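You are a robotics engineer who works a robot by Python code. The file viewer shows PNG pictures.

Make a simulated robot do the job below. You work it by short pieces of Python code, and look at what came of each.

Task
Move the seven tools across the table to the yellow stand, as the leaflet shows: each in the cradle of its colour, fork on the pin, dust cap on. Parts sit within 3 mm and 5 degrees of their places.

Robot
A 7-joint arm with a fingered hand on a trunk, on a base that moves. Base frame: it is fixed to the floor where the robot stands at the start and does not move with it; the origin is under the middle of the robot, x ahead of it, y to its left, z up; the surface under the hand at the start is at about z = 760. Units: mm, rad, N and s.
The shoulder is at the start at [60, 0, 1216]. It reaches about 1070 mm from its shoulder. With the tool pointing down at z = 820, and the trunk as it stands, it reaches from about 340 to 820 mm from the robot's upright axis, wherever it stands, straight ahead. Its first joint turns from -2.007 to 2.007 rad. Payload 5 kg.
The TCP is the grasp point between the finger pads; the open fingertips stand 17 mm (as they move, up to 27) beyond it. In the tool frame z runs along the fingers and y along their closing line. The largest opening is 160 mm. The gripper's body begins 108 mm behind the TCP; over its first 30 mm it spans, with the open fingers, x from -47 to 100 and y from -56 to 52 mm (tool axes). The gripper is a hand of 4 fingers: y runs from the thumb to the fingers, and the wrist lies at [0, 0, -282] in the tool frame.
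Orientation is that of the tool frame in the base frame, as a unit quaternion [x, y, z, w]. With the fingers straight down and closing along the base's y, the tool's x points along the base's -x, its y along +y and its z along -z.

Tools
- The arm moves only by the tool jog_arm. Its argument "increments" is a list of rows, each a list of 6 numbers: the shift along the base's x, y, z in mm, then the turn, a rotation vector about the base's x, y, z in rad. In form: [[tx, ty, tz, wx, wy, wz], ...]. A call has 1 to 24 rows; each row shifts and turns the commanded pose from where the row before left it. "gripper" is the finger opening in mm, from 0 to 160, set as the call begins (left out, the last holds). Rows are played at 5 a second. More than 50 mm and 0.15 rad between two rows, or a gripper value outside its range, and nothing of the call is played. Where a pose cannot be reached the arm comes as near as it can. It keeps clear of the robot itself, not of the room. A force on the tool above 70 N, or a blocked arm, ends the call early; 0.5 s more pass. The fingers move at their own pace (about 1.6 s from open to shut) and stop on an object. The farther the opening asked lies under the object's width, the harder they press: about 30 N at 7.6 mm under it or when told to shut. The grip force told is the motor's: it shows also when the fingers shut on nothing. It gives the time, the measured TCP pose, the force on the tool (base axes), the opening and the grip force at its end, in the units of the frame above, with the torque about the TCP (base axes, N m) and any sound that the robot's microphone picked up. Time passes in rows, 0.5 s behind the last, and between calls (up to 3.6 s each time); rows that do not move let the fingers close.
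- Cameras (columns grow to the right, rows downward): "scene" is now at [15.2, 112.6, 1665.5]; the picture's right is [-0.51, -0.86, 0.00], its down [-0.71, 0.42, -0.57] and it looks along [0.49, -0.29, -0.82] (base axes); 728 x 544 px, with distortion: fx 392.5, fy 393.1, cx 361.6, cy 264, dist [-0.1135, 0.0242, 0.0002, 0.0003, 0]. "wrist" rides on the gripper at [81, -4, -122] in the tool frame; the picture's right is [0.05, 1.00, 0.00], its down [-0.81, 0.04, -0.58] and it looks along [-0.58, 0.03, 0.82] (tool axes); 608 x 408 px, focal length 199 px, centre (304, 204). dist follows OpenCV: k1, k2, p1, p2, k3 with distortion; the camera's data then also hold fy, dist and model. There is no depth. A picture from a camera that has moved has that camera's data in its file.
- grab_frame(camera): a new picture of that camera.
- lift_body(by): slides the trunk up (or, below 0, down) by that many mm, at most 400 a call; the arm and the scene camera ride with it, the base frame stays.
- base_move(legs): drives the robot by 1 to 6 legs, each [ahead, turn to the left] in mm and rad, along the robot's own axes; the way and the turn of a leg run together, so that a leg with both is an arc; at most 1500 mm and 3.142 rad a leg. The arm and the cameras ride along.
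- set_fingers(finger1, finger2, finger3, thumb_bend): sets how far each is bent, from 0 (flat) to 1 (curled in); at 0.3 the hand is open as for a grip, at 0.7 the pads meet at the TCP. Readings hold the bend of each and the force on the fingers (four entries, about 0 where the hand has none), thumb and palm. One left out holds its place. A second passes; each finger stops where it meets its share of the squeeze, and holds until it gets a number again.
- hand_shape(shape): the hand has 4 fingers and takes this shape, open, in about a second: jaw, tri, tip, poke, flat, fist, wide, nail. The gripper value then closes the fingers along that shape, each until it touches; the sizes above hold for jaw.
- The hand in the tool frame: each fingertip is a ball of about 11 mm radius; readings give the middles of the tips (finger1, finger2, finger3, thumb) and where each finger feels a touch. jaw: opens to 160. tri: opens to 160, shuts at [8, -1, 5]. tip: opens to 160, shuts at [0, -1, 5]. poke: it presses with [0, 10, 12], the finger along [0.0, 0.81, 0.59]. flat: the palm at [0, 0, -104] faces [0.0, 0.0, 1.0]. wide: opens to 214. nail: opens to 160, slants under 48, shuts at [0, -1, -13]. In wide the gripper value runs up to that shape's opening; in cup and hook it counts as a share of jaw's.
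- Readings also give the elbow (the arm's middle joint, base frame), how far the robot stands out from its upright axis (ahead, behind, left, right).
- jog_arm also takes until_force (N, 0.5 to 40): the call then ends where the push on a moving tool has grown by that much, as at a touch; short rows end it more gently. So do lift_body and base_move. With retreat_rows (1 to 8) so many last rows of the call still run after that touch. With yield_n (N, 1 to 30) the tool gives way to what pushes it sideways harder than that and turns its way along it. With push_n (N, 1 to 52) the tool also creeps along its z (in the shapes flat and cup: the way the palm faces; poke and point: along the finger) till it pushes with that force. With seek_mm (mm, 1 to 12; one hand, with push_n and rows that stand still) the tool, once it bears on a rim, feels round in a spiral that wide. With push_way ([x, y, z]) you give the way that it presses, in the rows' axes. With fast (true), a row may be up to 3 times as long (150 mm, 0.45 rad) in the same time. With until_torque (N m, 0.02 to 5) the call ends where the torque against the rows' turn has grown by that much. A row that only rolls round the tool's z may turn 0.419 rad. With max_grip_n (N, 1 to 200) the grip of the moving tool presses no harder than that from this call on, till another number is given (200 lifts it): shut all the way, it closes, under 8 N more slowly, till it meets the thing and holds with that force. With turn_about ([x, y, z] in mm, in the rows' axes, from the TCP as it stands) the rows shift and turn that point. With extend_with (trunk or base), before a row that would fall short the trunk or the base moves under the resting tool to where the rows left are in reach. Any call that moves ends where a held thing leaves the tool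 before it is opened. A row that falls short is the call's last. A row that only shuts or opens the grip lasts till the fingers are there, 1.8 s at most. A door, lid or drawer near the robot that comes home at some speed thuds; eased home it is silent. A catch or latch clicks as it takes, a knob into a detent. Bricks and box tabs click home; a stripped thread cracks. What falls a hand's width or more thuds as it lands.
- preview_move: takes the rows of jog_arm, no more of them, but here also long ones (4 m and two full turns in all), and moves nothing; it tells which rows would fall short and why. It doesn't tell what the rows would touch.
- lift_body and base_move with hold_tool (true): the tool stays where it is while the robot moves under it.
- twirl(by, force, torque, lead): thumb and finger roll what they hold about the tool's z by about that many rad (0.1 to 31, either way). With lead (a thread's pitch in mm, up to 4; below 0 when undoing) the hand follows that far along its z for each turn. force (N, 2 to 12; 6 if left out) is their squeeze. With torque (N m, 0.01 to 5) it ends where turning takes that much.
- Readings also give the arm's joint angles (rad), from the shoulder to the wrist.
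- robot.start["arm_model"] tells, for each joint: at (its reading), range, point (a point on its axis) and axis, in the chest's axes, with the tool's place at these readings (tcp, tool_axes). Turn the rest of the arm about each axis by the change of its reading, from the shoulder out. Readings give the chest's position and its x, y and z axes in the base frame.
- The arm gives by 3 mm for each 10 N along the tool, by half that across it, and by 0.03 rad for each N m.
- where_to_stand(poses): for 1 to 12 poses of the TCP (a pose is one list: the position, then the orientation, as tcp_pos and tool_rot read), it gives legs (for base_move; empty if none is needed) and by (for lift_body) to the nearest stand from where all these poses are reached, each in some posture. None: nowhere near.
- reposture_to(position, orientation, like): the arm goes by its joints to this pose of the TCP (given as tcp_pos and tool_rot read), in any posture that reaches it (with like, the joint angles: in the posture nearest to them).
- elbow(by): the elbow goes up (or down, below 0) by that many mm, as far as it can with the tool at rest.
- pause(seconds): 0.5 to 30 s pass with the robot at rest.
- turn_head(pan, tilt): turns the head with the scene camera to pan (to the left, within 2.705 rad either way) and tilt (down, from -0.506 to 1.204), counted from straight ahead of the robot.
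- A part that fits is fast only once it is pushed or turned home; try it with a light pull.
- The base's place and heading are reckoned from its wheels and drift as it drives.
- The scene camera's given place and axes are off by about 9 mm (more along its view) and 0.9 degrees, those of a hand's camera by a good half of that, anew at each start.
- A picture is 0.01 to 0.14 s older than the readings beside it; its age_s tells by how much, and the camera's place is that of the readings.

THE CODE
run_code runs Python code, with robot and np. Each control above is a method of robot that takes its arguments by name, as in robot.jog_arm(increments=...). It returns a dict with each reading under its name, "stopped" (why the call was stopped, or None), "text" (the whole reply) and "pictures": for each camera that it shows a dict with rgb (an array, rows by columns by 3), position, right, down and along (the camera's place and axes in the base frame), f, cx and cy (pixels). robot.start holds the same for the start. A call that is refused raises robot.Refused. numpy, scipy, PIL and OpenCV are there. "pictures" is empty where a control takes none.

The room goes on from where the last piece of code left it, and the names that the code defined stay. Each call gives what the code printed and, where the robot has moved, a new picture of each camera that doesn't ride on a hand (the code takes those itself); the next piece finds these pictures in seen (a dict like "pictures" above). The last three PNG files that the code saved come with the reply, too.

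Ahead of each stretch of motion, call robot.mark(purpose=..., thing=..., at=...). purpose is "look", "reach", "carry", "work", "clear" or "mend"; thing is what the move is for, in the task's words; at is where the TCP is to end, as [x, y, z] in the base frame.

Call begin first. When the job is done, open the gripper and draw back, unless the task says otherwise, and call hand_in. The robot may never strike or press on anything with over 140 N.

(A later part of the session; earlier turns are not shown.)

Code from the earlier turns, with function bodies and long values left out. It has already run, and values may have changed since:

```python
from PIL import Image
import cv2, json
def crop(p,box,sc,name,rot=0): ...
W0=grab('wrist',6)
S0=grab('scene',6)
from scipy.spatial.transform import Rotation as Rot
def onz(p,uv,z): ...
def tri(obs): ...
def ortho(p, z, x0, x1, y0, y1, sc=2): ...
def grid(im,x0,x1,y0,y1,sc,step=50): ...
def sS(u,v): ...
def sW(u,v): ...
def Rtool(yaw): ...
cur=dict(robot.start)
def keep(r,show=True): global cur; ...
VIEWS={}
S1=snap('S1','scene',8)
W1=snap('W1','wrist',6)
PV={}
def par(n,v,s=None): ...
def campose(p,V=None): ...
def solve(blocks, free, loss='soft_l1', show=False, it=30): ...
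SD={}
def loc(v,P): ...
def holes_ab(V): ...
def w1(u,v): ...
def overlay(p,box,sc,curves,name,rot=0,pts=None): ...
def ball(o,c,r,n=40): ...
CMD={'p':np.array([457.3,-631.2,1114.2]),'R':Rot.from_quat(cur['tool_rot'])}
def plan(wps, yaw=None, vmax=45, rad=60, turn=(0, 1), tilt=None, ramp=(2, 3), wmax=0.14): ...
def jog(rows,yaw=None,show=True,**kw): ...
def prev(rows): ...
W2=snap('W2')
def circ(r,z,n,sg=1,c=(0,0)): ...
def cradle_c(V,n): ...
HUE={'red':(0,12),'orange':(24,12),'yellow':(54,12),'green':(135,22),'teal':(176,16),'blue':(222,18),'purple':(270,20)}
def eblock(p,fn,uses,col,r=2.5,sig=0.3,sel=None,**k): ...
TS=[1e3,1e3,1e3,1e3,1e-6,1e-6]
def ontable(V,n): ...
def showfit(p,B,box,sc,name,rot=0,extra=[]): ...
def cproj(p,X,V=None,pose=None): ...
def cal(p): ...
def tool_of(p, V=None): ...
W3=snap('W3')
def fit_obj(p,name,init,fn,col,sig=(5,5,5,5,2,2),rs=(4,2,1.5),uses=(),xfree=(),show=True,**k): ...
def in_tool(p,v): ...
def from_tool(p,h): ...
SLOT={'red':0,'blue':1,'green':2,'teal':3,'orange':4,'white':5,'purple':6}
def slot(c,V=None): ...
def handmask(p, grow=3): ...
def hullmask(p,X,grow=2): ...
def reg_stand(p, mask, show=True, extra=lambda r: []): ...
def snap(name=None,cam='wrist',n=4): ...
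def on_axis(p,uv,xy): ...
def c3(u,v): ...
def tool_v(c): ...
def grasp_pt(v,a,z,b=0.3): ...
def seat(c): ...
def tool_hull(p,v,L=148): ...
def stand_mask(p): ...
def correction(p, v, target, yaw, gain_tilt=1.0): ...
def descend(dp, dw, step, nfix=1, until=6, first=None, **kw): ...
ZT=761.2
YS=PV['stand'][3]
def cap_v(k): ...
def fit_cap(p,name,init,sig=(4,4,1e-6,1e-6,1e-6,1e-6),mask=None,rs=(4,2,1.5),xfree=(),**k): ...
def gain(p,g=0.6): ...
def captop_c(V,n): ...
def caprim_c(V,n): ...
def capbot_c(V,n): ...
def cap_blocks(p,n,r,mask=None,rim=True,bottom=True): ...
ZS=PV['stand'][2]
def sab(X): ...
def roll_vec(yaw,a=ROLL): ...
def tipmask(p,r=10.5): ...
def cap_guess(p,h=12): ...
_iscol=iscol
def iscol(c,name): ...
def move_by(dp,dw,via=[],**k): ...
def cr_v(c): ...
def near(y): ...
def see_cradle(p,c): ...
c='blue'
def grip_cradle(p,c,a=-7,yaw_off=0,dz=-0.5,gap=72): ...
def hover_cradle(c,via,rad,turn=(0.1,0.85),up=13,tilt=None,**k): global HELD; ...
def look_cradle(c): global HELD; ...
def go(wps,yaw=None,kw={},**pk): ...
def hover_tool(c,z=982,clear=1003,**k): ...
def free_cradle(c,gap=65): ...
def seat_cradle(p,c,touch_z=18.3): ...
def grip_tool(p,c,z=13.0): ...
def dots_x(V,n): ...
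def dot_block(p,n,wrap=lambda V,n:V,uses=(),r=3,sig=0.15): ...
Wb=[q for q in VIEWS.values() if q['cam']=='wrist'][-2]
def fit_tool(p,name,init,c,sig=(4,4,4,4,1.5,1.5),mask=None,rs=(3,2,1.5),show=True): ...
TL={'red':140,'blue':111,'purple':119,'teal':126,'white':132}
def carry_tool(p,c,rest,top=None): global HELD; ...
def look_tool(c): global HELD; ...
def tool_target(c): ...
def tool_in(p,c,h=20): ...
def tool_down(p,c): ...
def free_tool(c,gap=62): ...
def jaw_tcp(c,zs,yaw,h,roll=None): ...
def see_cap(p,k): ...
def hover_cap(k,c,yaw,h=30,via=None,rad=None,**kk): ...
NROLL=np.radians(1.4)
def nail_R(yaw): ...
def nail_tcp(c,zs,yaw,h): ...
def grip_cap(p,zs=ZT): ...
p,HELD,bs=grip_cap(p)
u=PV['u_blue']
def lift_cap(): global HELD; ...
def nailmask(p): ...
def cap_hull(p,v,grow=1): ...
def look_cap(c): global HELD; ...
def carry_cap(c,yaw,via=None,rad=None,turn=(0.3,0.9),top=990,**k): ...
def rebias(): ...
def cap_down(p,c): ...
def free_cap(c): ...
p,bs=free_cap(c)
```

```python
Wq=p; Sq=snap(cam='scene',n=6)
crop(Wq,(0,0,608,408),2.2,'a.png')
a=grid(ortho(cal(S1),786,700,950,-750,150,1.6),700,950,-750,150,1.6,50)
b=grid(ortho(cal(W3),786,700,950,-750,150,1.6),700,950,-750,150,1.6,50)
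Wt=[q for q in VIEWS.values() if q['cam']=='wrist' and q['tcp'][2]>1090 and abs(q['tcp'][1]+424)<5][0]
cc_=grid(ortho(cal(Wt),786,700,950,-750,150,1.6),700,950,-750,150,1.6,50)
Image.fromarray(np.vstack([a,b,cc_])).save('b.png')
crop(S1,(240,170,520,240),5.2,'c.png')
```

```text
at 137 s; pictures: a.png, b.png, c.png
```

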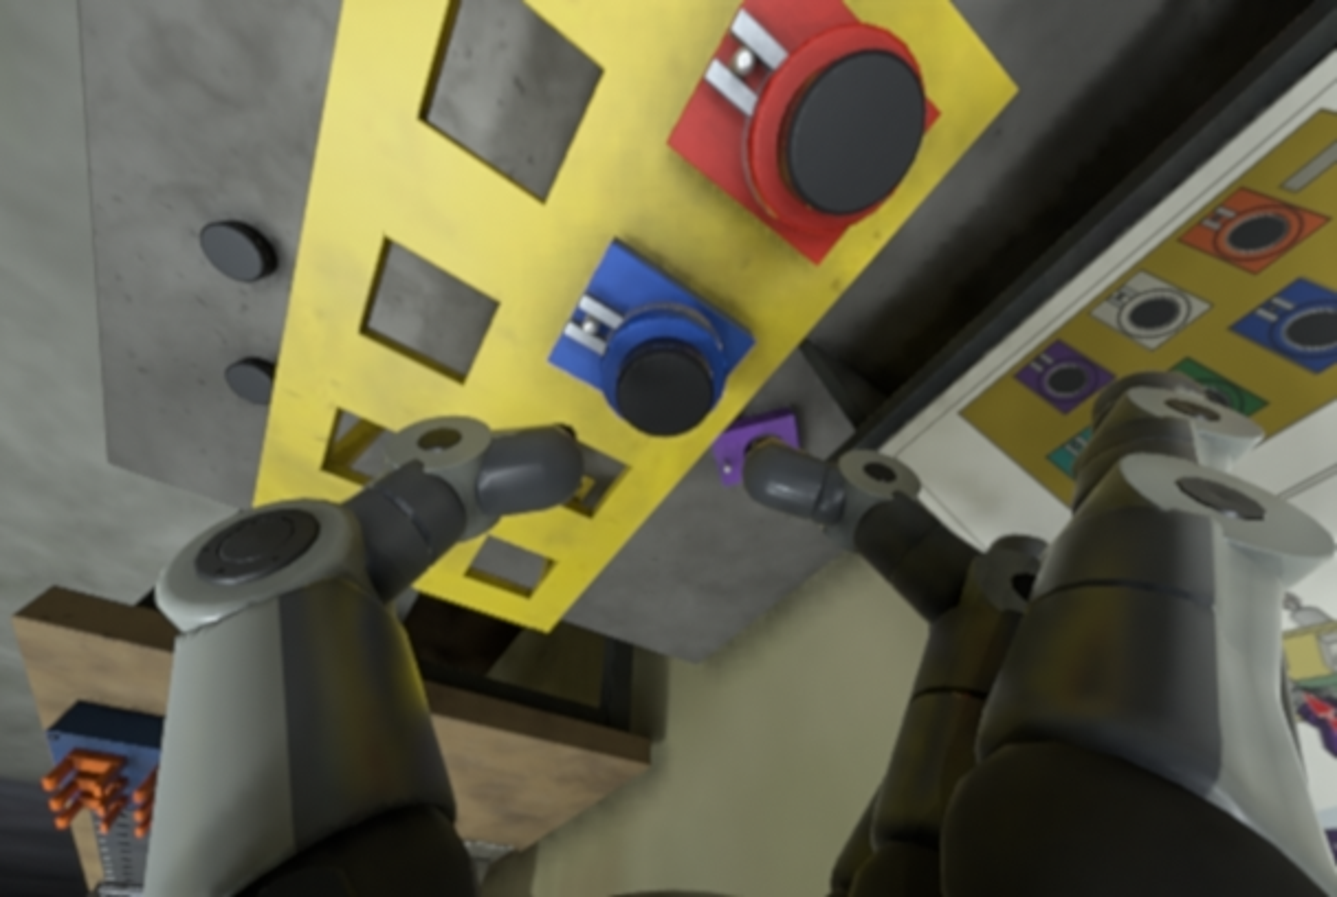

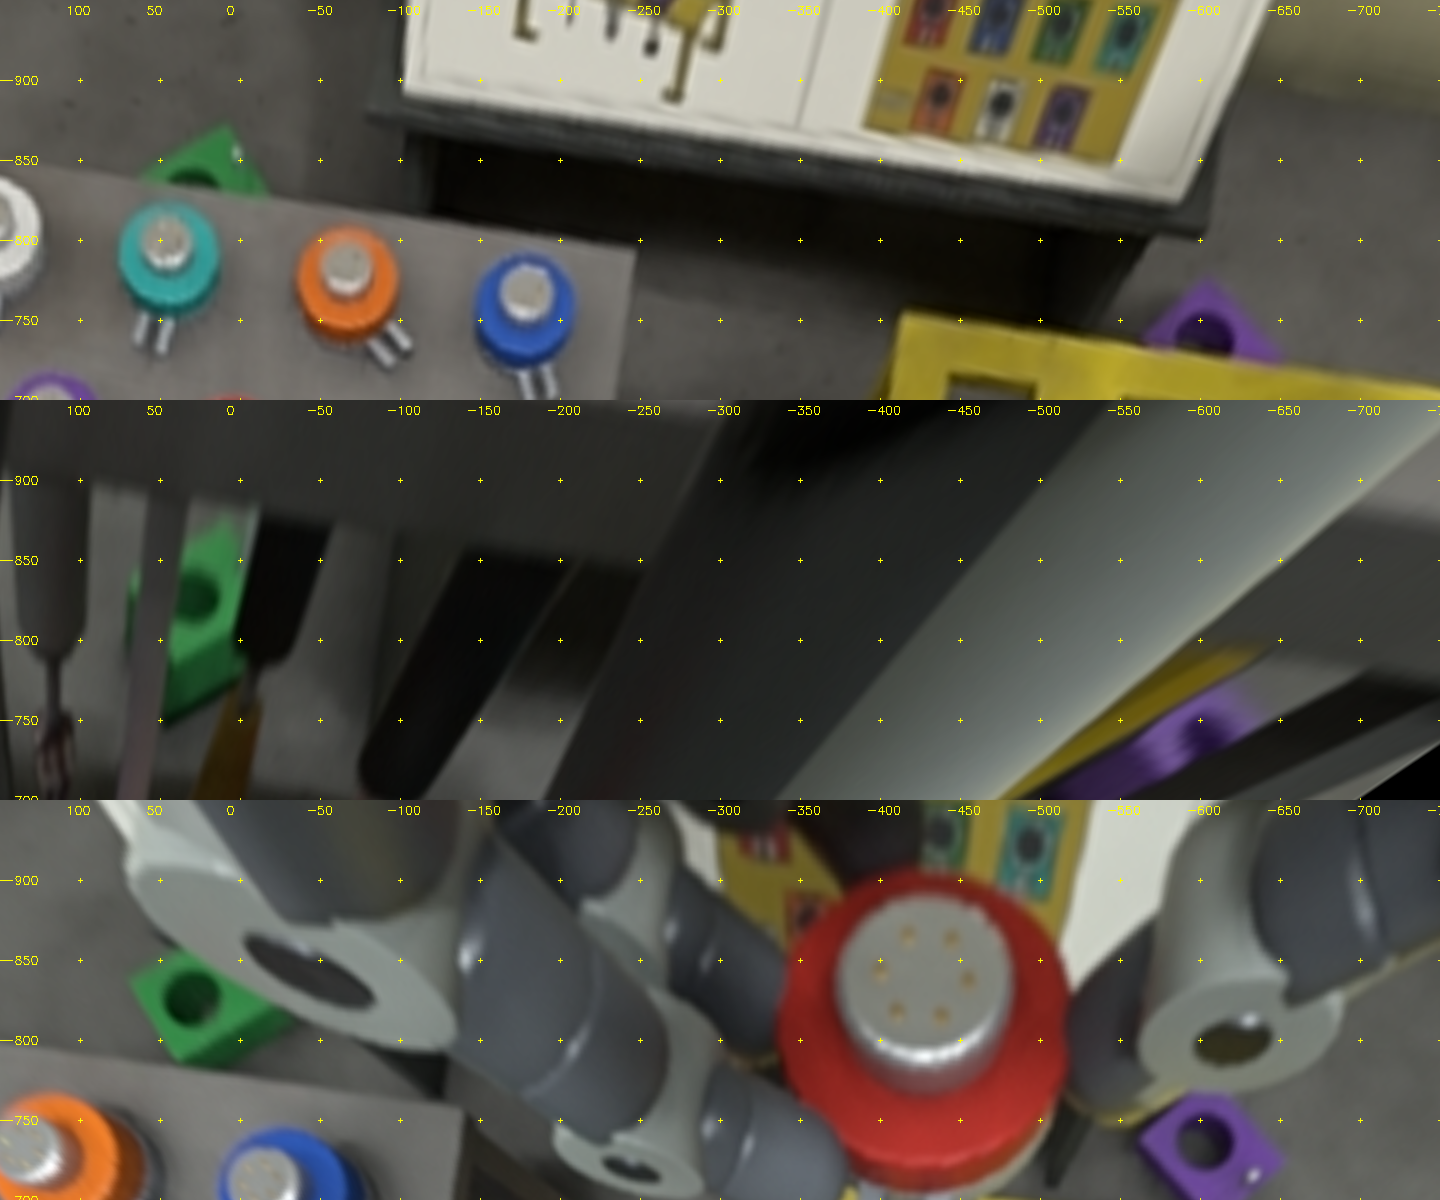

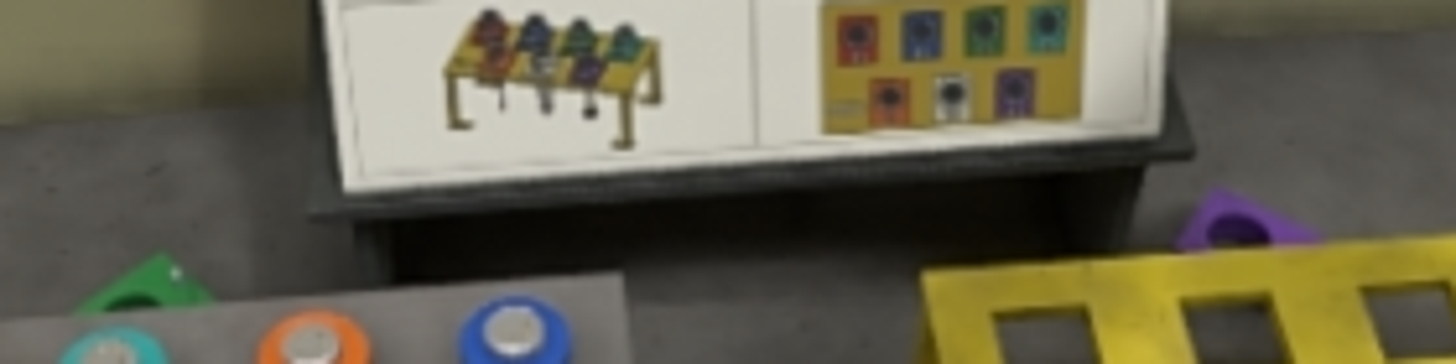

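```python
def cc(u,v): return np.array([240+(u+.5)/5.2-.5,170+(v+.5)/5.2-.5])
def ca(u,v): return np.array([285+(u+.5)/7-.5,70+(v+.5)/7-.5])
def T_(*obs):
    X,res=tri([(cal(p_),uv) for p_,uv in obs]); return X,sab(X)+[0,0,ZS],np.abs(res).max()
print('leaf BL',*T_((S1,ca(150,962)),(W2,w1(790,597)),(W0,sW(752,519)),(S0,sS(428,486))))
print('leaf BR',*T_((S1,ca(1250,885)),(W1,w1(815,528)),(W0,sW(383,468)),(Wq,w1(872,455))))
print('leaf TL',*T_((S1,ca(55,102)),(S0,sS(336,147))))
print('shelf FL',*T_((S1,cc(310,208)),(W2,w1(805,584)),(S0,sS(412,499))))
print('shelf FR',*T_((S1,cc(1196,148)),(W1,w1(793,519))))
print('shelf back R',sab(onz(cal(W1),w1(768,640),880)),' back L',sab(onz(cal(S0),sS(355,365),880)))
print('support foot R',sab(onz(cal(Wq),w1(803,341),ZT)),'table back',sab(onz(cal(W1),w1(600,557),ZT)))
par('c_green',[826,30,786,125,0,0],TS); par('c_purple',[737,-603,786,54,0,0],TS)
Wp=[q for q in VIEWS.values() if q['cam']=='wrist' and 1060<q['tcp'][2]<1075 and abs(q['tcp'][1]+519)<5][0]
def rackmask(q): 
    d=PV['rackd']; return hullmask(q,loc(PV['rack'],[[a,b,z] for a in(-d[0],d[0]) for b in(-d[1],d[1]) for z in(0,-8)]),1)
def platemask(q):
    d=PV['standd']; return hullmask(q,loc(PV['stand'],[[a,b,z] for a in(d[6],d[7]) for b in(-d[5],d[5]) for z in(0,-8)]),1)
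for r in (4,2,1.5):
    GB=[eblock(q,lambda V:cradle_c(ontable(V,'c_green'),'c_green'),['c_green'],'green',r,mask=rackmask(q)|(handmask(q,1) if q['cam']=='wrist' else False)) for q in (S1,S0,Wt,W0,Wb)]
    GB+=[eblock(q,lambda V:cradle_c(ontable(V,'c_purple'),'c_purple'),['c_purple'],'purple',r,mask=platemask(q)|(tipmask(q) if q['cam']=='wrist' else False)) for q in (S1,Wt,W1,Wq)]
    GB=[b for b in GB if len(b[0].uv)>2]; solve(GB,['c_green','c_purple'],it=6)
for n in ('c_green','c_purple'): print(n,PV[n],SD[n],sab(PV[n]))
print([(b[0].p['name'],len(b[0].uv),round(float(np.sqrt(np.mean(b[0](PV)**2))*.3),2)) for b in GB])
print('rack',sab(PV['rack']),'orange',sab(PV['c_orange']),PV['c_orange'][3]-YS,'capA',sab(PV['capA']),'capG',sab(PV['capG']))
showfit(Wt,GB,(200,120,560,260),4,'a.png')
```

```text
leaf BL [768.07 -99.26 919.89] [161.81 479.95 919.89] 0.5
leaf BR [ 712.83 -515.59  917.29] [166.11  59.99 917.29] 1.4
leaf TL [ 915.56 -121.72 1180.25] [ 310.99  478.61 1180.25] 0.0
shelf FL [773.01 -81.48 906.52] [164.18 498.25 906.52] 0.9
shelf FR [ 708.   -535.77  907.21] [164.18  39.33 907.21] 0.2
shelf back R [424.66  55.68 -21.22]  back L [414.43 494.63 -21.22]
support foot R [ 172.08   66.1  -140.02] table back [ 391.64 -193.71 -140.02]
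c_green [826.28  29.91 786.   121.12   0.     0.  ] [   0.17    0.16 1000.      0.53    0.      0.  ] [ 201.13  616.06 -115.22]
c_purple [ 736.31 -602.98  786.     42.      0.      0.  ] [   0.09    0.1  1000.      0.32    0.      0.  ] [ 201.73  -23.19 -115.22]
[('S1', 22, 0.27), ('S0', 5, 0.25), ('W16_', 39, 0.1), ('S1', 32, 0.11), ('W16_', 58, 0.13), ('W1', 36, 0.17), ('W63_', 31, 0.16)]
rack [ -0.24 539.25  16.27] orange [  -8.65  266.91 -115.72] 86.2490391449875 capA [  67.61  238.21 -140.02] capG [  14.46  784.28 -140.02]
at 137 s; pictures: a.png
```

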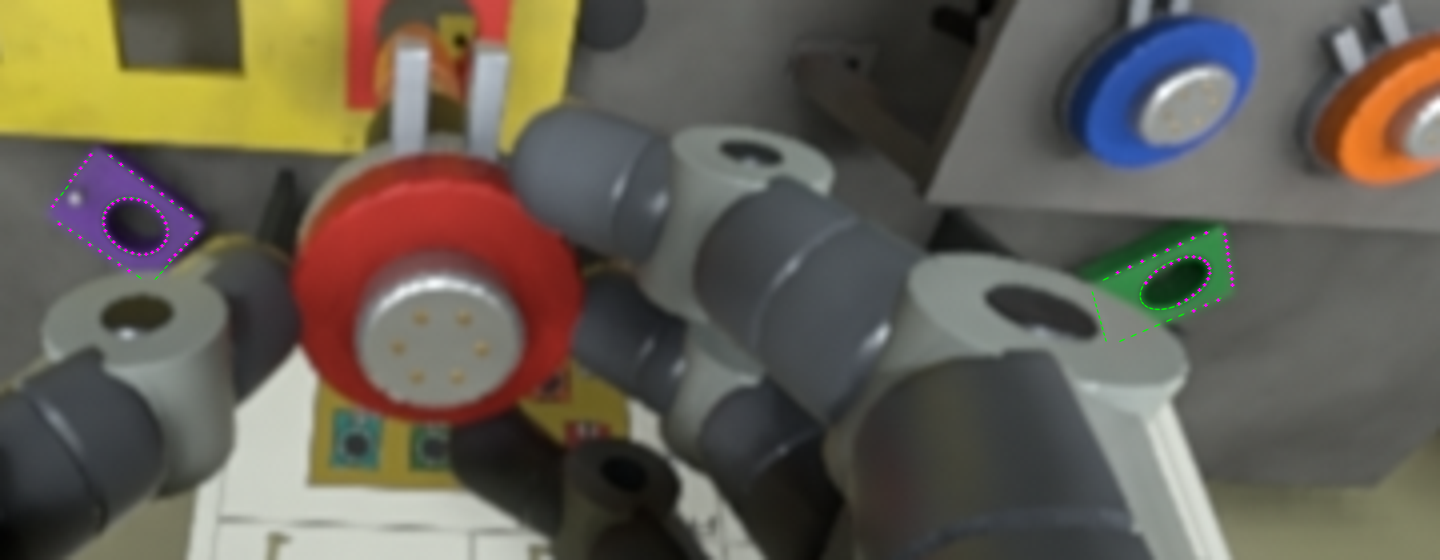

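```python
def ab(a,b,z): X=loc(PV['stand'],[a,b,0]); X[2]=z; return X
def rel_preview(ahead,X,yaw,tilt=None):
    h=-0.196; X=np.array(X)-ahead*np.array([np.cos(h),np.sin(h),0]); d=X-CMD['p']
    rows=[[0,0,1010-CMD['p'][2],0,0,0],[d[0],d[1],0,0,0,yaw-CMD['yaw']],[0,0,X[2]-1010,0,0,0]]
    print(ahead,np.round(X),round(np.degrees(yaw)),robot.preview_move(increments=[[float(a) for a in q] for q in rows])['text'].split('\n')[0])
gg=grasp_pt(cr_v('green'),-7,786)
for ah in (0,40,60): rel_preview(ah,gg,np.radians(121.1-180))
for ah in (0,60):
    rel_preview(ah,[*PV['capC'][:2],759],np.radians(YS)); rel_preview(ah,grasp_pt(cr_v('teal'),-7,786),np.radians(-89)); rel_preview(ah,grasp_pt(cr_v('teal'),-7,786),np.radians(91))
    rel_preview(ah,grasp_pt(cr_v('orange'),-7,786),np.radians(78)); rel_preview(ah,grasp_pt(cr_v('white'),-7,786),np.radians(106)); rel_preview(ah,grasp_pt(cr_v('purple'),-7,786),np.radians(42))
# view dependence of the seated cradles' offsets
def seatmask(q,c): 
    k=PV['k_'+c]; return hullmask(q,loc(k,np.concatenate([circ(27,0,16)[:,0],circ(27,21,16)[:,0],circ(19,36,16)[:,0],[[-42,9,8],[-42,-9,8]]])),2)
for q,cs in ((Wq,('red','blue')),(Wp,('red','blue')),(Wt,('red',))):
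    for c_ in cs:
        m=tipmask(q,12)|(seatmask(q,c_) if q is Wq or (q is Wp and c_=='red') else False)
        if q is not Wq: m=m|handmask(q,0)|tool_hull(q,from_tool(q,(np.array([1,5,12.]),Rtool(0).as_matrix())),130)
        b=fit_obj(q,'x',PV['k_'+c_],cradle_c,c_,sig=(2,2,.15,2,.05,.05),mask=m,rs=(2,1.5),show=False); print(q['name'],c_,sab(PV['x'])[:2]-holes_ab(PV)[SLOT[c_]],len(b[0].uv))
```

```text
0 [830.  24. 786.] -59 would fall short: row 2, 3 (row 2: the arm is stretched; short by 5.0 mm and 0.0 rad; the last pose is in reach with the trunk moved by -100.0 mm; with extend_with the robot looks for a place from which the rows are in reach)
40 [790.  32. 786.] -59 every row is in reach
60 [771.  35. 786.] -59 every row is in reach
0 [ 351. -259.  759.] -8 would fall short: row 2, 3 (row 2: joint 4 at its end (1 is at the shoulder); short by 44.0 mm and 0.122 rad; another posture of the arm reaches the last pose; with extend_with the robot looks for a place from which the rows are in reach)
0 [ 421. -158.  786.] -89 every row is in reach
0 [ 421. -158.  786.] 91 every row is in reach
0 [ 567. -293.  786.] 78 every row is in reach
0 [416. -20. 786.] 106 every row is in reach
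0 [ 731. -607.  786.] 42 every row is in reach
60 [ 292. -247.  759.] -8 would fall short: row 2, 3 (row 2: joint 4 at its end (1 is at the shoulder); short by 113.0 mm and 0.279 rad; the last pose is in reach with the trunk moved by 50.0 mm; with extend_with the robot looks for a place from which the rows are in reach)
60 [ 362. -146.  786.] -89 would fall short: row 3 (row 3: joint 4 at its end (1 is at the shoulder); short by 224.0 mm and 0.0 rad; another posture of the arm reaches the last pose; with extend_with the robot looks for a place from which the rows are in reach)
60 [ 362. -146.  786.] 91 would fall short: row 2 (row 2: the arm would meet the robot's body; short by 9.0 mm and 0.052 rad; another posture of the arm reaches the last pose; with extend_with the robot looks for a place from which the rows are in reach)
60 [ 509. -281.  786.] 78 every row is in reach
60 [357.  -9. 786.] 106 every row is in reach
60 [ 672. -596.  786.] 42 every row is in reach
W63_ red [-0.55  0.22] 8
W63_ blue [-0.69  0.31] 17
W49_ red [-0.02 -0.02] 7
W49_ blue [-0.35 -0.61] 30
W16_ red [-0.33 -0.71] 30
at 137 s; pictures: scene
```

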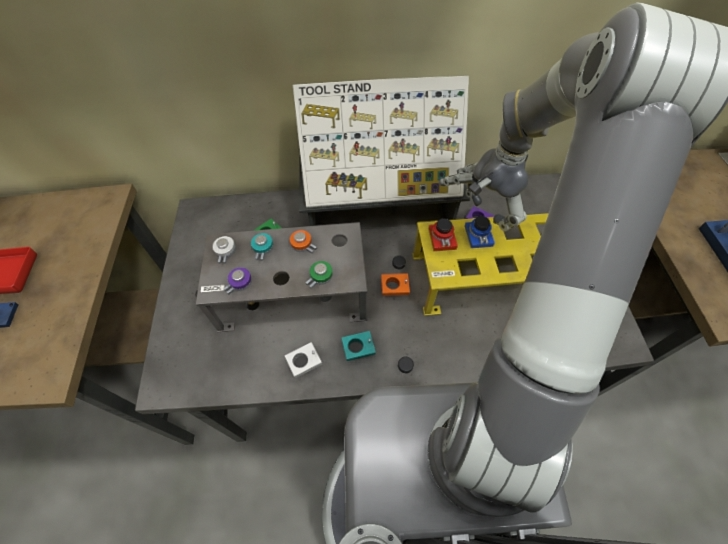

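```python
c='green'; yw_g=np.radians(cr_v(c)[3]-180); g=grasp_pt(cr_v(c),-7,852)
robot.mark(purpose='reach',thing='green cradle behind the rack',at=[g[0],g[1],786])
r=robot.hand_shape(shape='jaw'); keep(r)
r=robot.base_move(legs=[[45,0]],hold_tool=True); keep(r); print(r['robot x, y, heading'],r['joint angles'])
rebias(); print((Rot.from_quat(r['tool_rot'])*CMD['R'].inv()).as_rotvec()*1000)
rows,_=plan([ab(35,90,1012),ab(40,560,1012),(g[0],g[1],1005),g],yw_g,vmax=48,rad=[25,110,60],turn=(0.05,0.7)); print(len(rows),prev(rows))
```

```text
t 137.5 tcp [592.5, -513.1, 980.8] yaw -68.1 F [0.1, 0.1, -0.9] T [0.02, 0.01, 0.0] gap 159.1 grip 0.1 stop None
t 139.1 tcp [589.7, -512.6, 982.6] yaw -68.1 F [-0.5, -0.1, 0.4] T [0.0, -0.01, 0.01] gap 159.7 grip 0.1 stop None
[76.4, -257.9, -0.196] [0.452, 0.517, 0.176, 1.916, -0.316, 0.815, -1.012]
[ 1.27 -1.24  1.14]
20 every row is in reach
at 139 s; pictures: scene
```

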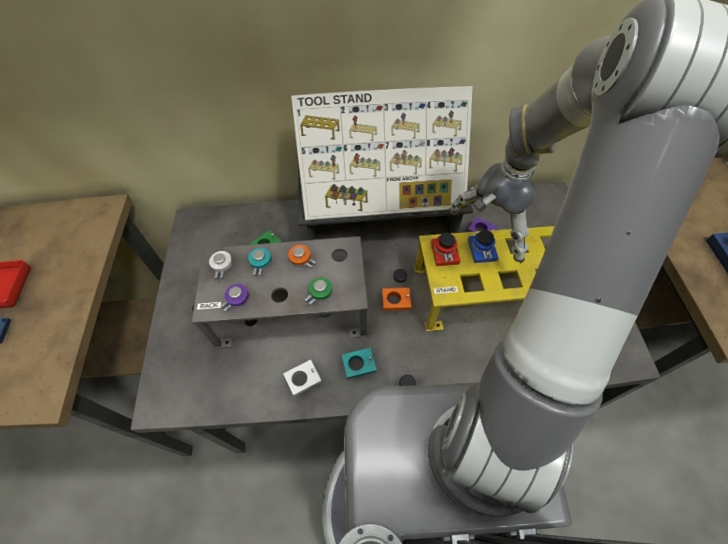

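```python
p=snap(); bs=reg_stand(p,stand_mask(p))
assert np.abs(PV['n_'+p['name']][:3]).max()<4
r=go([ab(35,90,1012),ab(40,560,1012),(g[0],g[1],1005),g],yaw=yw_g,rad=[25,110,60],turn=(0.05,0.7),kw=dict(gripper=80))
p=snap(); bs=see_cradle(p,c)
showfit(p,bs,(0,0,608,408),2.2,'a.png')
```

```text
view [ 1.67  0.31  0.36 -2.63  0.67  0.2 ] +- [0.13 0.09 0.08 0.58 1.09 0.39] n 143 rms 0.16
t 143.6 tcp [832.3, 22.8, 850.2] yaw -58.7 F [0.3, -0.4, 0.6] T [-0.01, -0.02, 0.03] gap 79.3 grip 0.0 stop None
   cmd [829.64  23.76 852.  ] -58.9 meas-cmd [ 2.66 -0.96 -1.8 ] [-1.74  0.98  3.74] q [-0.518, 1.335, 0.22, 0.705, -0.609, 1.318, -0.436]
h [824.45  30.87 786.62 120.92  -0.    -0.  ] +- [0.07 0.09 0.25 0.17 0.05 0.05] n 63 rms 0.11
  vs map [-1.82  0.96  0.41 -0.2 ]
at 144 s; pictures: scene, a.png
```

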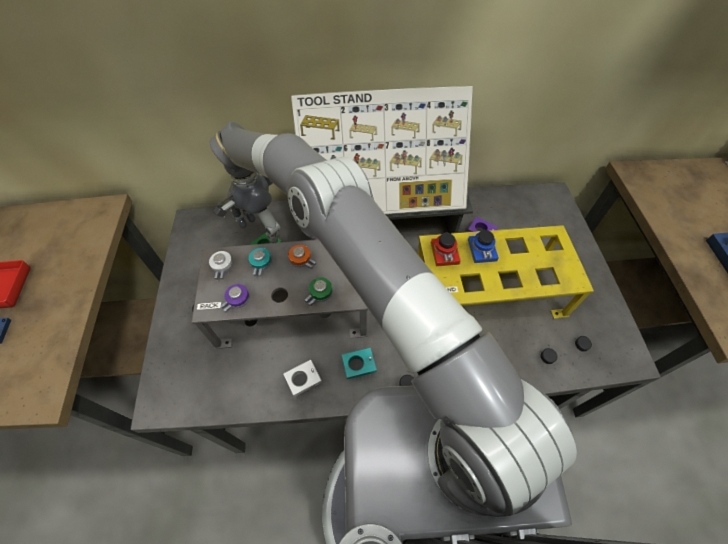

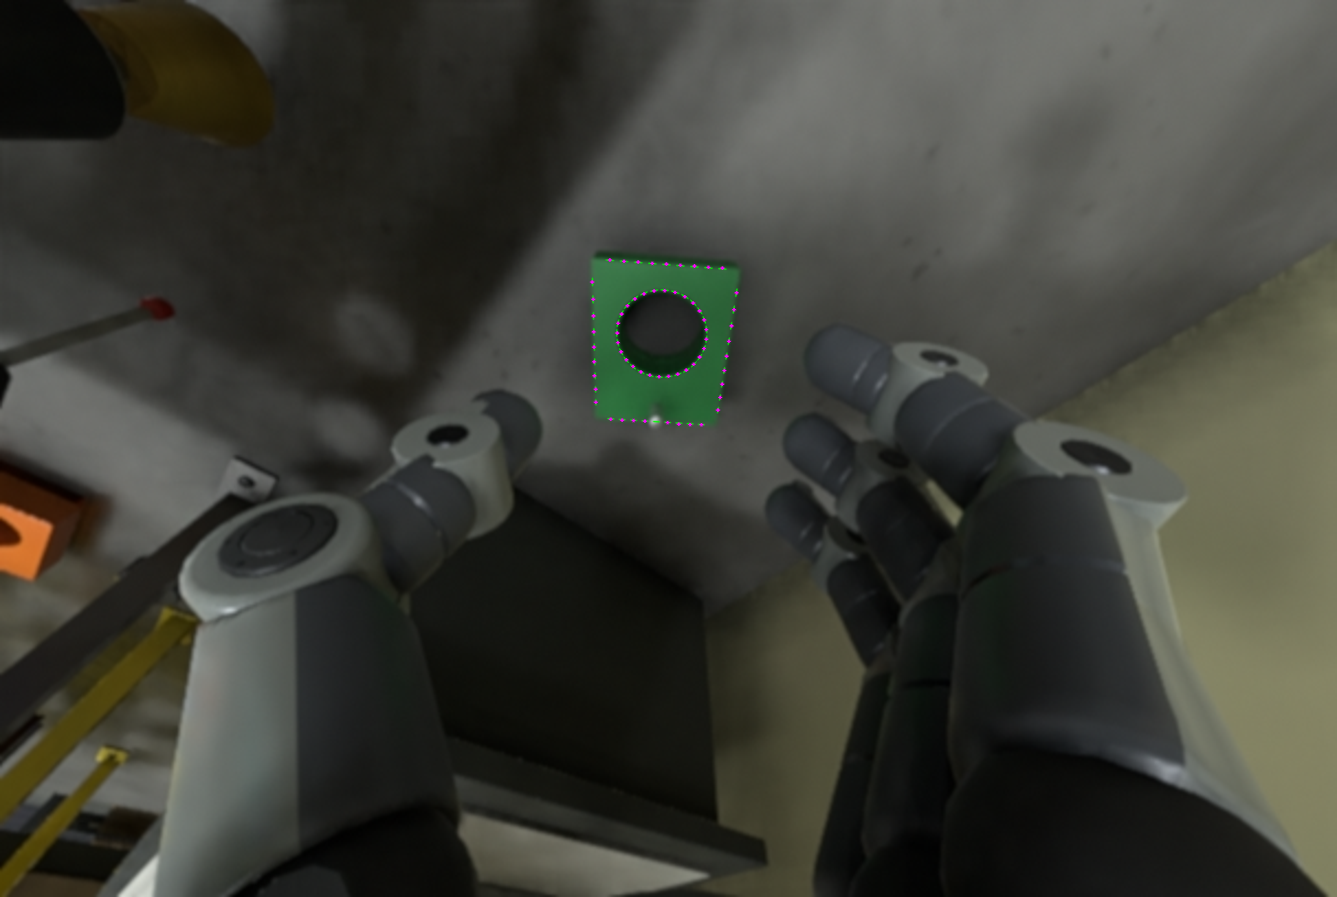

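```python
X=on_axis(p,w1(170,308),PV['t_orange'][:2]); print('orange tip',X,PV['t_orange'][:2]); TL['orange']=int(917.4-X[2]+2)
def seat_cradle(p,c,touch_z=18.6):
    v=PV['h']; t,R=tool_of(p); bias=0.55*np.array([R[0,0],R[1,0],0])+[0,-0.1,0]
    d=slot(c)+bias-loc(v,[0,0,-22])
    dz=min(t[2]-ZS-touch_z,v[2]-ZS-16.5)
    r=descend(np.array([d[0],d[1],-dz]),np.array([0,0,np.radians((YS-v[3]+180)%360-180)]),3.5,1,until=6,first=1.5,show=False); print('  down',r['tcp_pos'],r['force'],r['ft_torque'],r['stopped'])
    p,bs=look_cradle(c); h=PV['h'][2]-ZS; print('  height',h)
    showfit(p,bs,(120,60,500,300),3.5,'s.png')
    if h>22.5: raise RuntimeError('cradle not in its hole: %.1f'%h)
    return p,bs
p,HELD,bs=grip_cradle(p,c,yaw_off=-180)
assert sum(t is not None for t in cur['touch'])>=3 and abs(HELD[0][2])<3
p,bs=hover_cradle(c,[(CMD['p'][0],CMD['p'][1],1008),ab(40,560,1008)],[60,110],turn=(0.2,0.88),up=9)
showfit(p,bs,(0,0,608,408),2.2,'a.png')
```

```text
orange tip [656.78 -70.7  791.61] [656.73 -70.66]
t 145.1 tcp [826.7, 25.4, 785.9] yaw -59.3 F [0.2, -0.4, -1.1] T [0.01, 0.0, -0.02] gap 71.9 grip 0.2 stop None
   cmd [825.01  25.65 788.24] -59.1 meas-cmd [ 1.69 -0.25 -2.34] [-1.74  0.99 -4.46] q [-0.532, 1.454, 0.215, 0.632, -0.595, 1.262, -0.405]
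t 146.6 tcp [826.7, 25.4, 785.7] yaw -59.2 F [0.2, 0.1, -0.2] T [-0.02, -0.03, -0.02] gap 54.4 grip 25.6 stop None
   cmd [825.01  25.65 788.24] -59.1 meas-cmd [ 1.69 -0.25 -2.54] [-1.74  0.99 -2.72] q [-0.532, 1.454, 0.215, 0.635, -0.595, 1.258, -0.405]
  touch [[30.5, 29.9, 6.0], [-0.2, 30.3, 6.2], [-30.0, 30.2, 5.8], [0.2, -27.3, 3.2]] [8.2, 8.1, 8.2, 0.1, 24.6, 0.0]
h [825.75  31.21 785.66 120.99  -0.7    0.7 ] +- [0.08 0.11 0.21 0.17 0.24 0.31] n 57 rms 0.21
  held [ 5.7   1.45 -0.86]
t 152.1 tcp [577.8, -603.2, 933.4] yaw 172.0 F [0.2, 0.4, 0.0] T [-0.03, 0.04, -0.03] gap 53.7 grip 22.0 stop None
   cmd [ 575.27 -602.54  934.35] -188.2 meas-cmd [ 2.53 -0.66 -0.95] [-8.12 -1.43  2.34] q [0.234, 0.693, -0.276, 1.784, 0.056, 0.81, 0.651]
  touch [[29.4, 30.1, 5.8], [0.3, 30.2, 6.5], [-29.5, 30.4, 5.3], [0.2, -27.6, 4.2]]
view [ 2.   -1.2  -0.15  0.81  0.26 -0.49] +- [0.06 0.1  0.11 0.51 0.95 0.45] n 74 rms 0.14
h [ 585.13 -605.22  931.85   -8.4     0.42   -2.66] +- [0.37 0.14 0.59 0.4  0.59 0.46] n 23 rms 0.33
  held [5.82 1.37 2.31] plug-slot [ 5.44 -0.27  8.66] yaw -0.25899353353118393
at 152 s; pictures: scene, a.png
```

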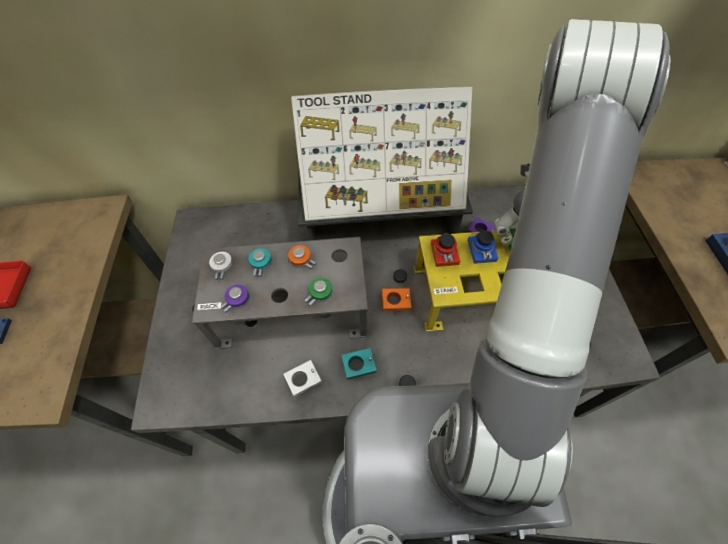

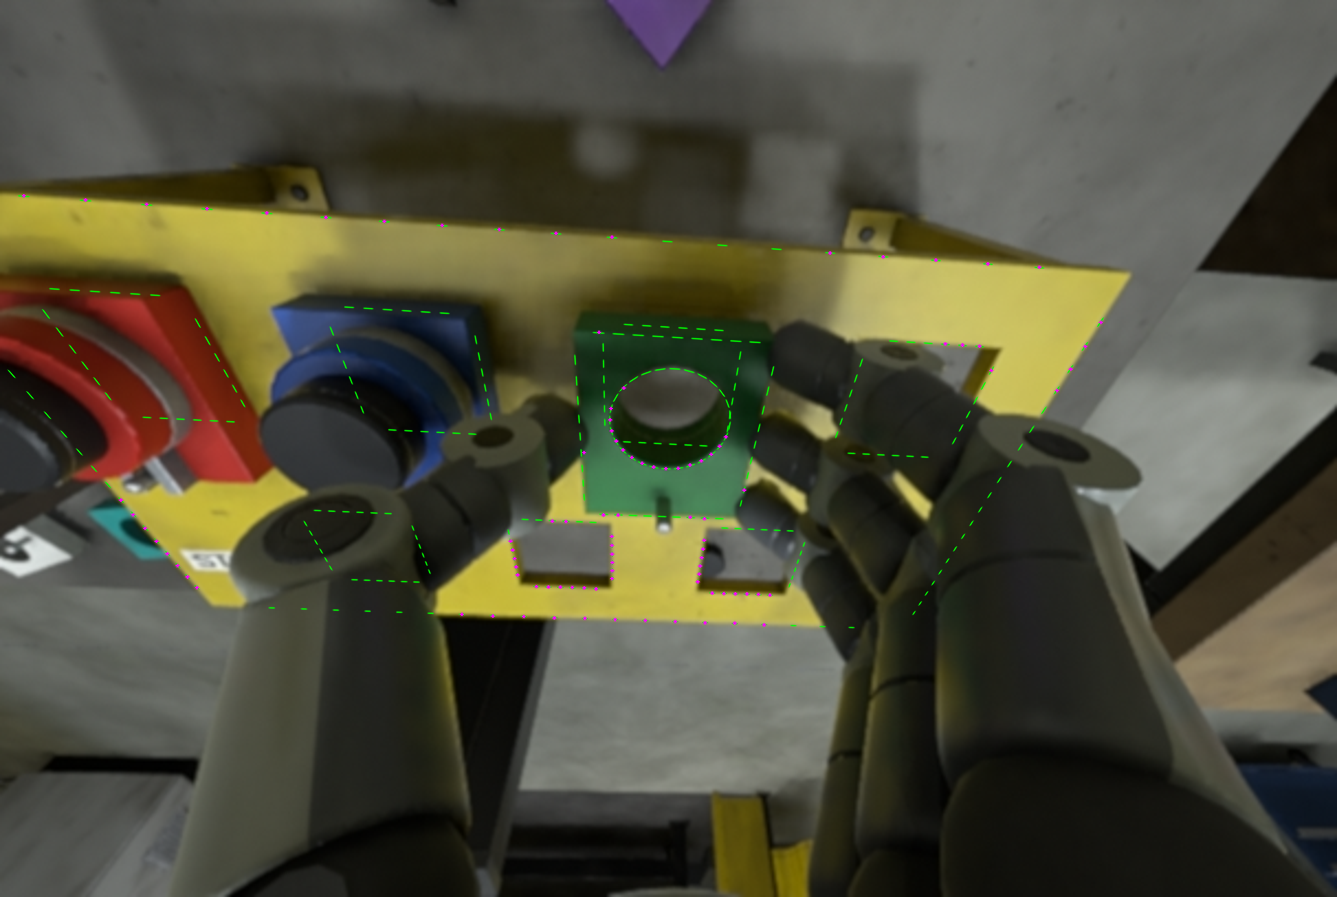

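```python
def iscol(c,name):
    c=np.asarray(c,np.float32).reshape(-1,3)
    if name=='dark':
        mx=c.max(1)/255; s_=1-c.min(1)/np.maximum(c.max(1),1); return ((s_<0.35)&(mx<0.45))|(mx<0.3)
    if name in('green','blue','red','teal','purple','orange'):
        h=cv2.cvtColor(np.clip(c,0,255).reshape(-1,1,3)/255,cv2.COLOR_RGB2HSV).reshape(-1,3); m,w=HUE[name]
        return (np.abs((h[:,0]-m+180)%360-180)<w+3)&(h[:,1]>0.28)&(h[:,2]>0.07)
    return _iscol(c,name)
Wgr=[q for q in VIEWS.values() if q['cam']=='wrist'][-2]
b=fit_obj(Wgr,'h',[825.75,31.21,785.66,120.99,0,0],cradle_c,c,sig=(2,2,.5,2,.5,.5),minc=4); H0=in_tool(Wgr,PV['h']); print(H0[0])
b=fit_obj(p,'h',from_tool(p,H0),cradle_c,c,sig=(2,2,1,2,1,1),rs=(2.5,1.5,1.2),minc=3); HELD=in_tool(p,PV['h']); print(HELD[0],'plug-slot',loc(PV['h'],[0,0,-22])-slot(c))
g_=gain(p); g_['name']=p['name']
im=showfit(p,[b],(230,120,380,260),8,'a.png'); crop(gain(p),(230,120,380,260),8,'b.png')
```

```text
h [825.79  31.11 785.48 120.95  -0.64   0.49] +- [0.07 0.09 0.18 0.15 0.2  0.26] n 63 rms 0.26
[ 5.6   1.44 -0.69]
h [ 585.39 -605.26  932.04   -8.03    0.91   -2.49] +- [0.17 0.06 0.29 0.21 0.36 0.25] n 48 rms 0.35
[6.09 1.38 2.12] plug-slot [ 5.64 -0.12  8.85]
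at 152 s; pictures: a.png, b.png
```

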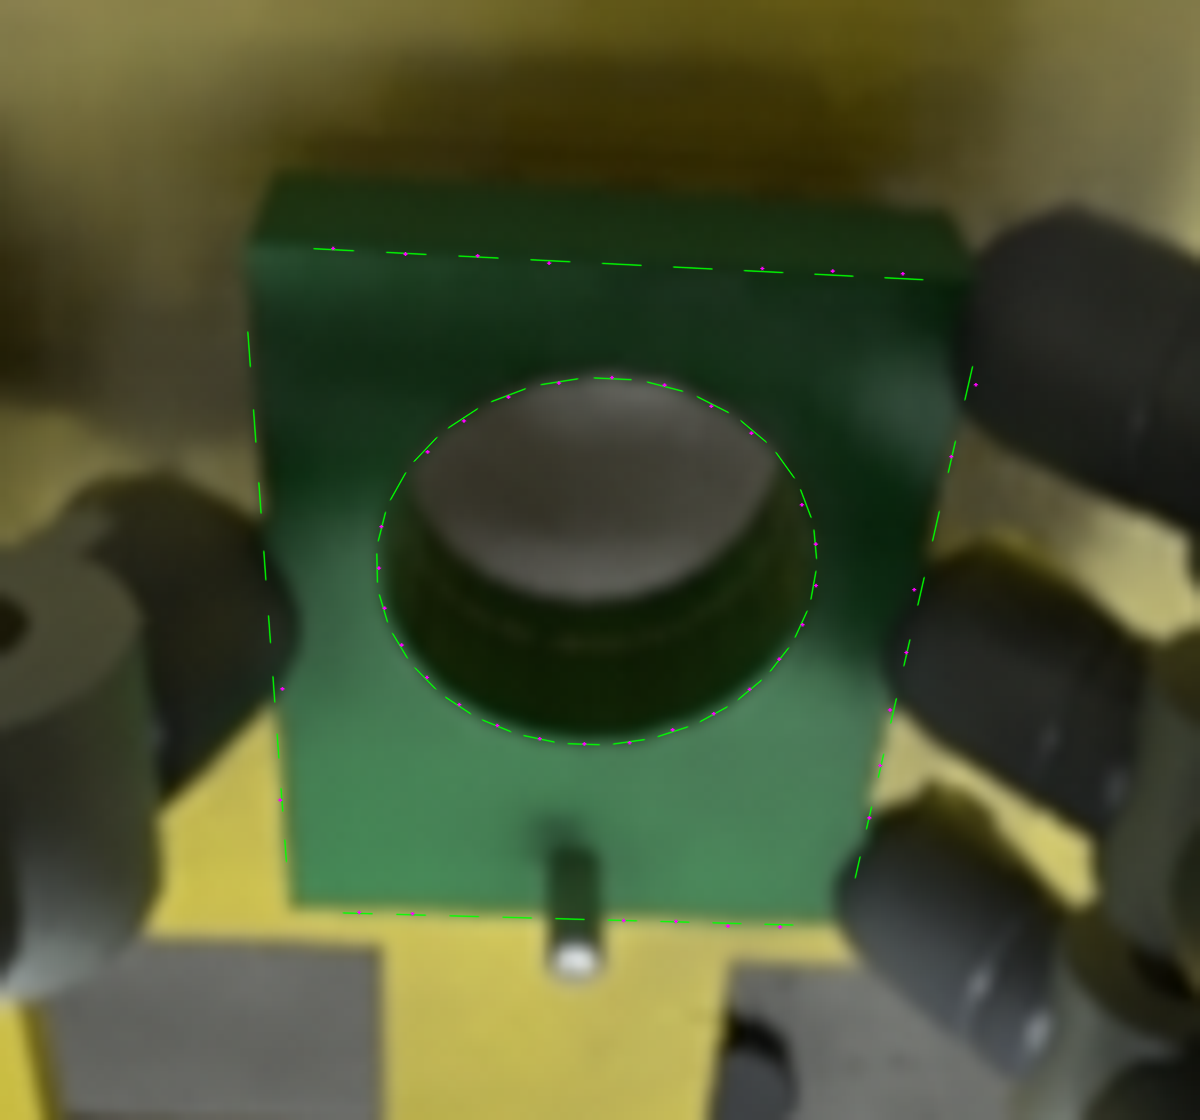

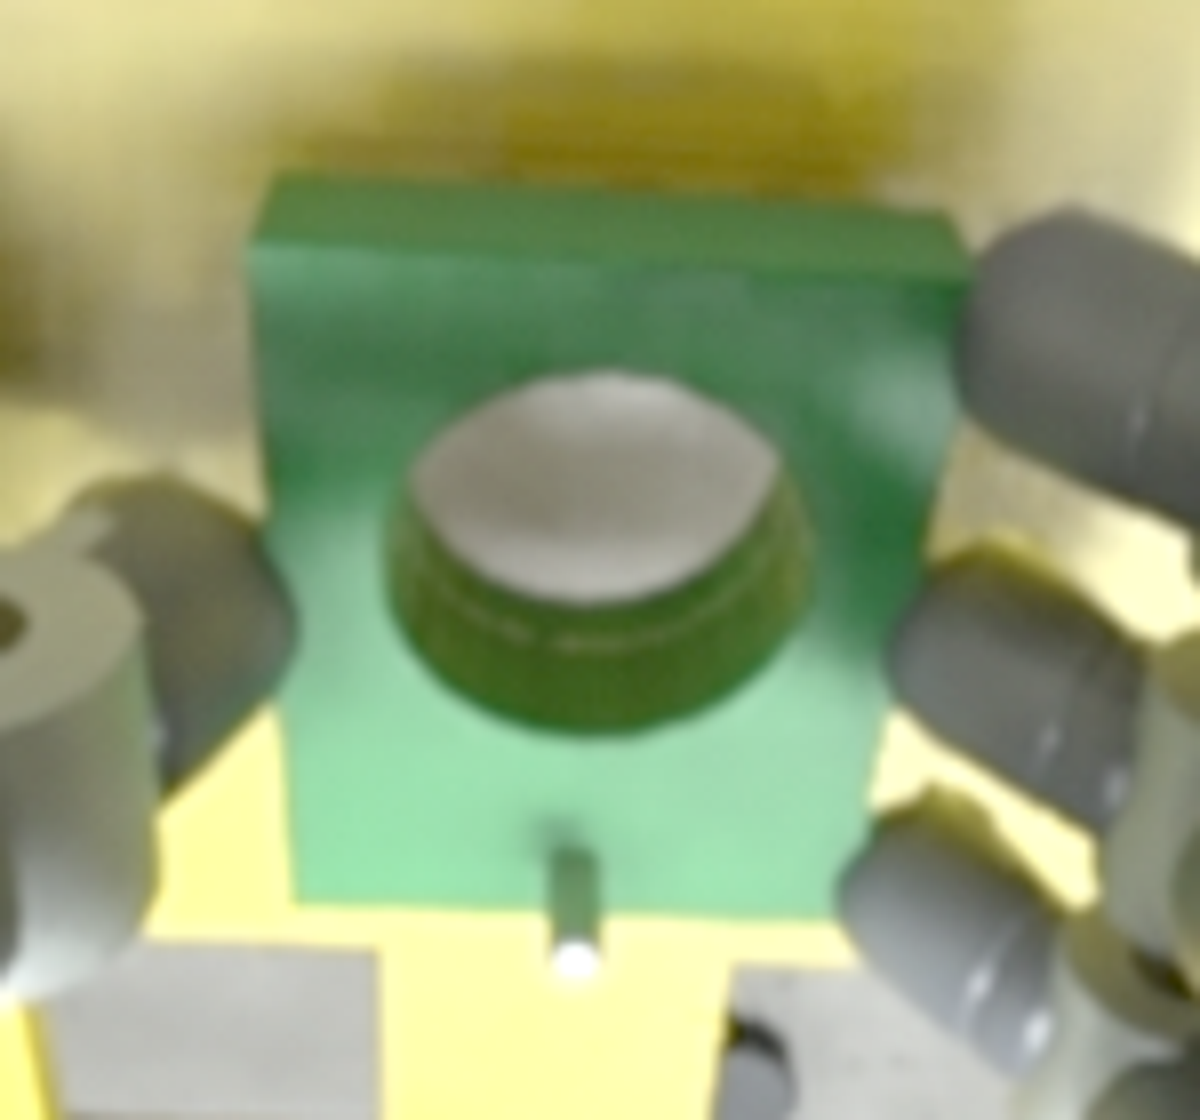

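```python
ps_=[]
for q in (Wgr,p):
    C=cradle_c({**PV,'x':from_tool(q,H0)},'x'); cs=[(cproj(q,[c_[0]-c_[1]*1.5,c_[0]+c_[1]*1.5]),(255,0,0)) for c_ in C]
    ps_.append(overlay(gain(q),(245,130,370,255),6,cs,None))
im=Image.new('RGB',(ps_[0].width*2,ps_[0].height)); im.paste(ps_[0],(0,0)); im.paste(ps_[1],(ps_[0].width,0)); im.save('a.png')
print(Wgr['name'],Wgr['tips'],p['tips'],Wgr['gap'],p['gap'],cur['finger forces'])
```

```text
W67_ [[ 29.9  38.1   6.7]
 [ -0.2  38.    6.6]
 [-30.1  37.6   5.9]
 [  0.1 -37.    3.1]] [[ 29.9  38.1   6.7]
 [ -0.2  38.    6.6]
 [-30.1  37.6   5.9]
 [  0.1 -37.    3.1]] 54.4 53.7 [6.8, 7.4, 6.7, 0.0, 20.9, 0.0]
at 152 s; pictures: a.png
```

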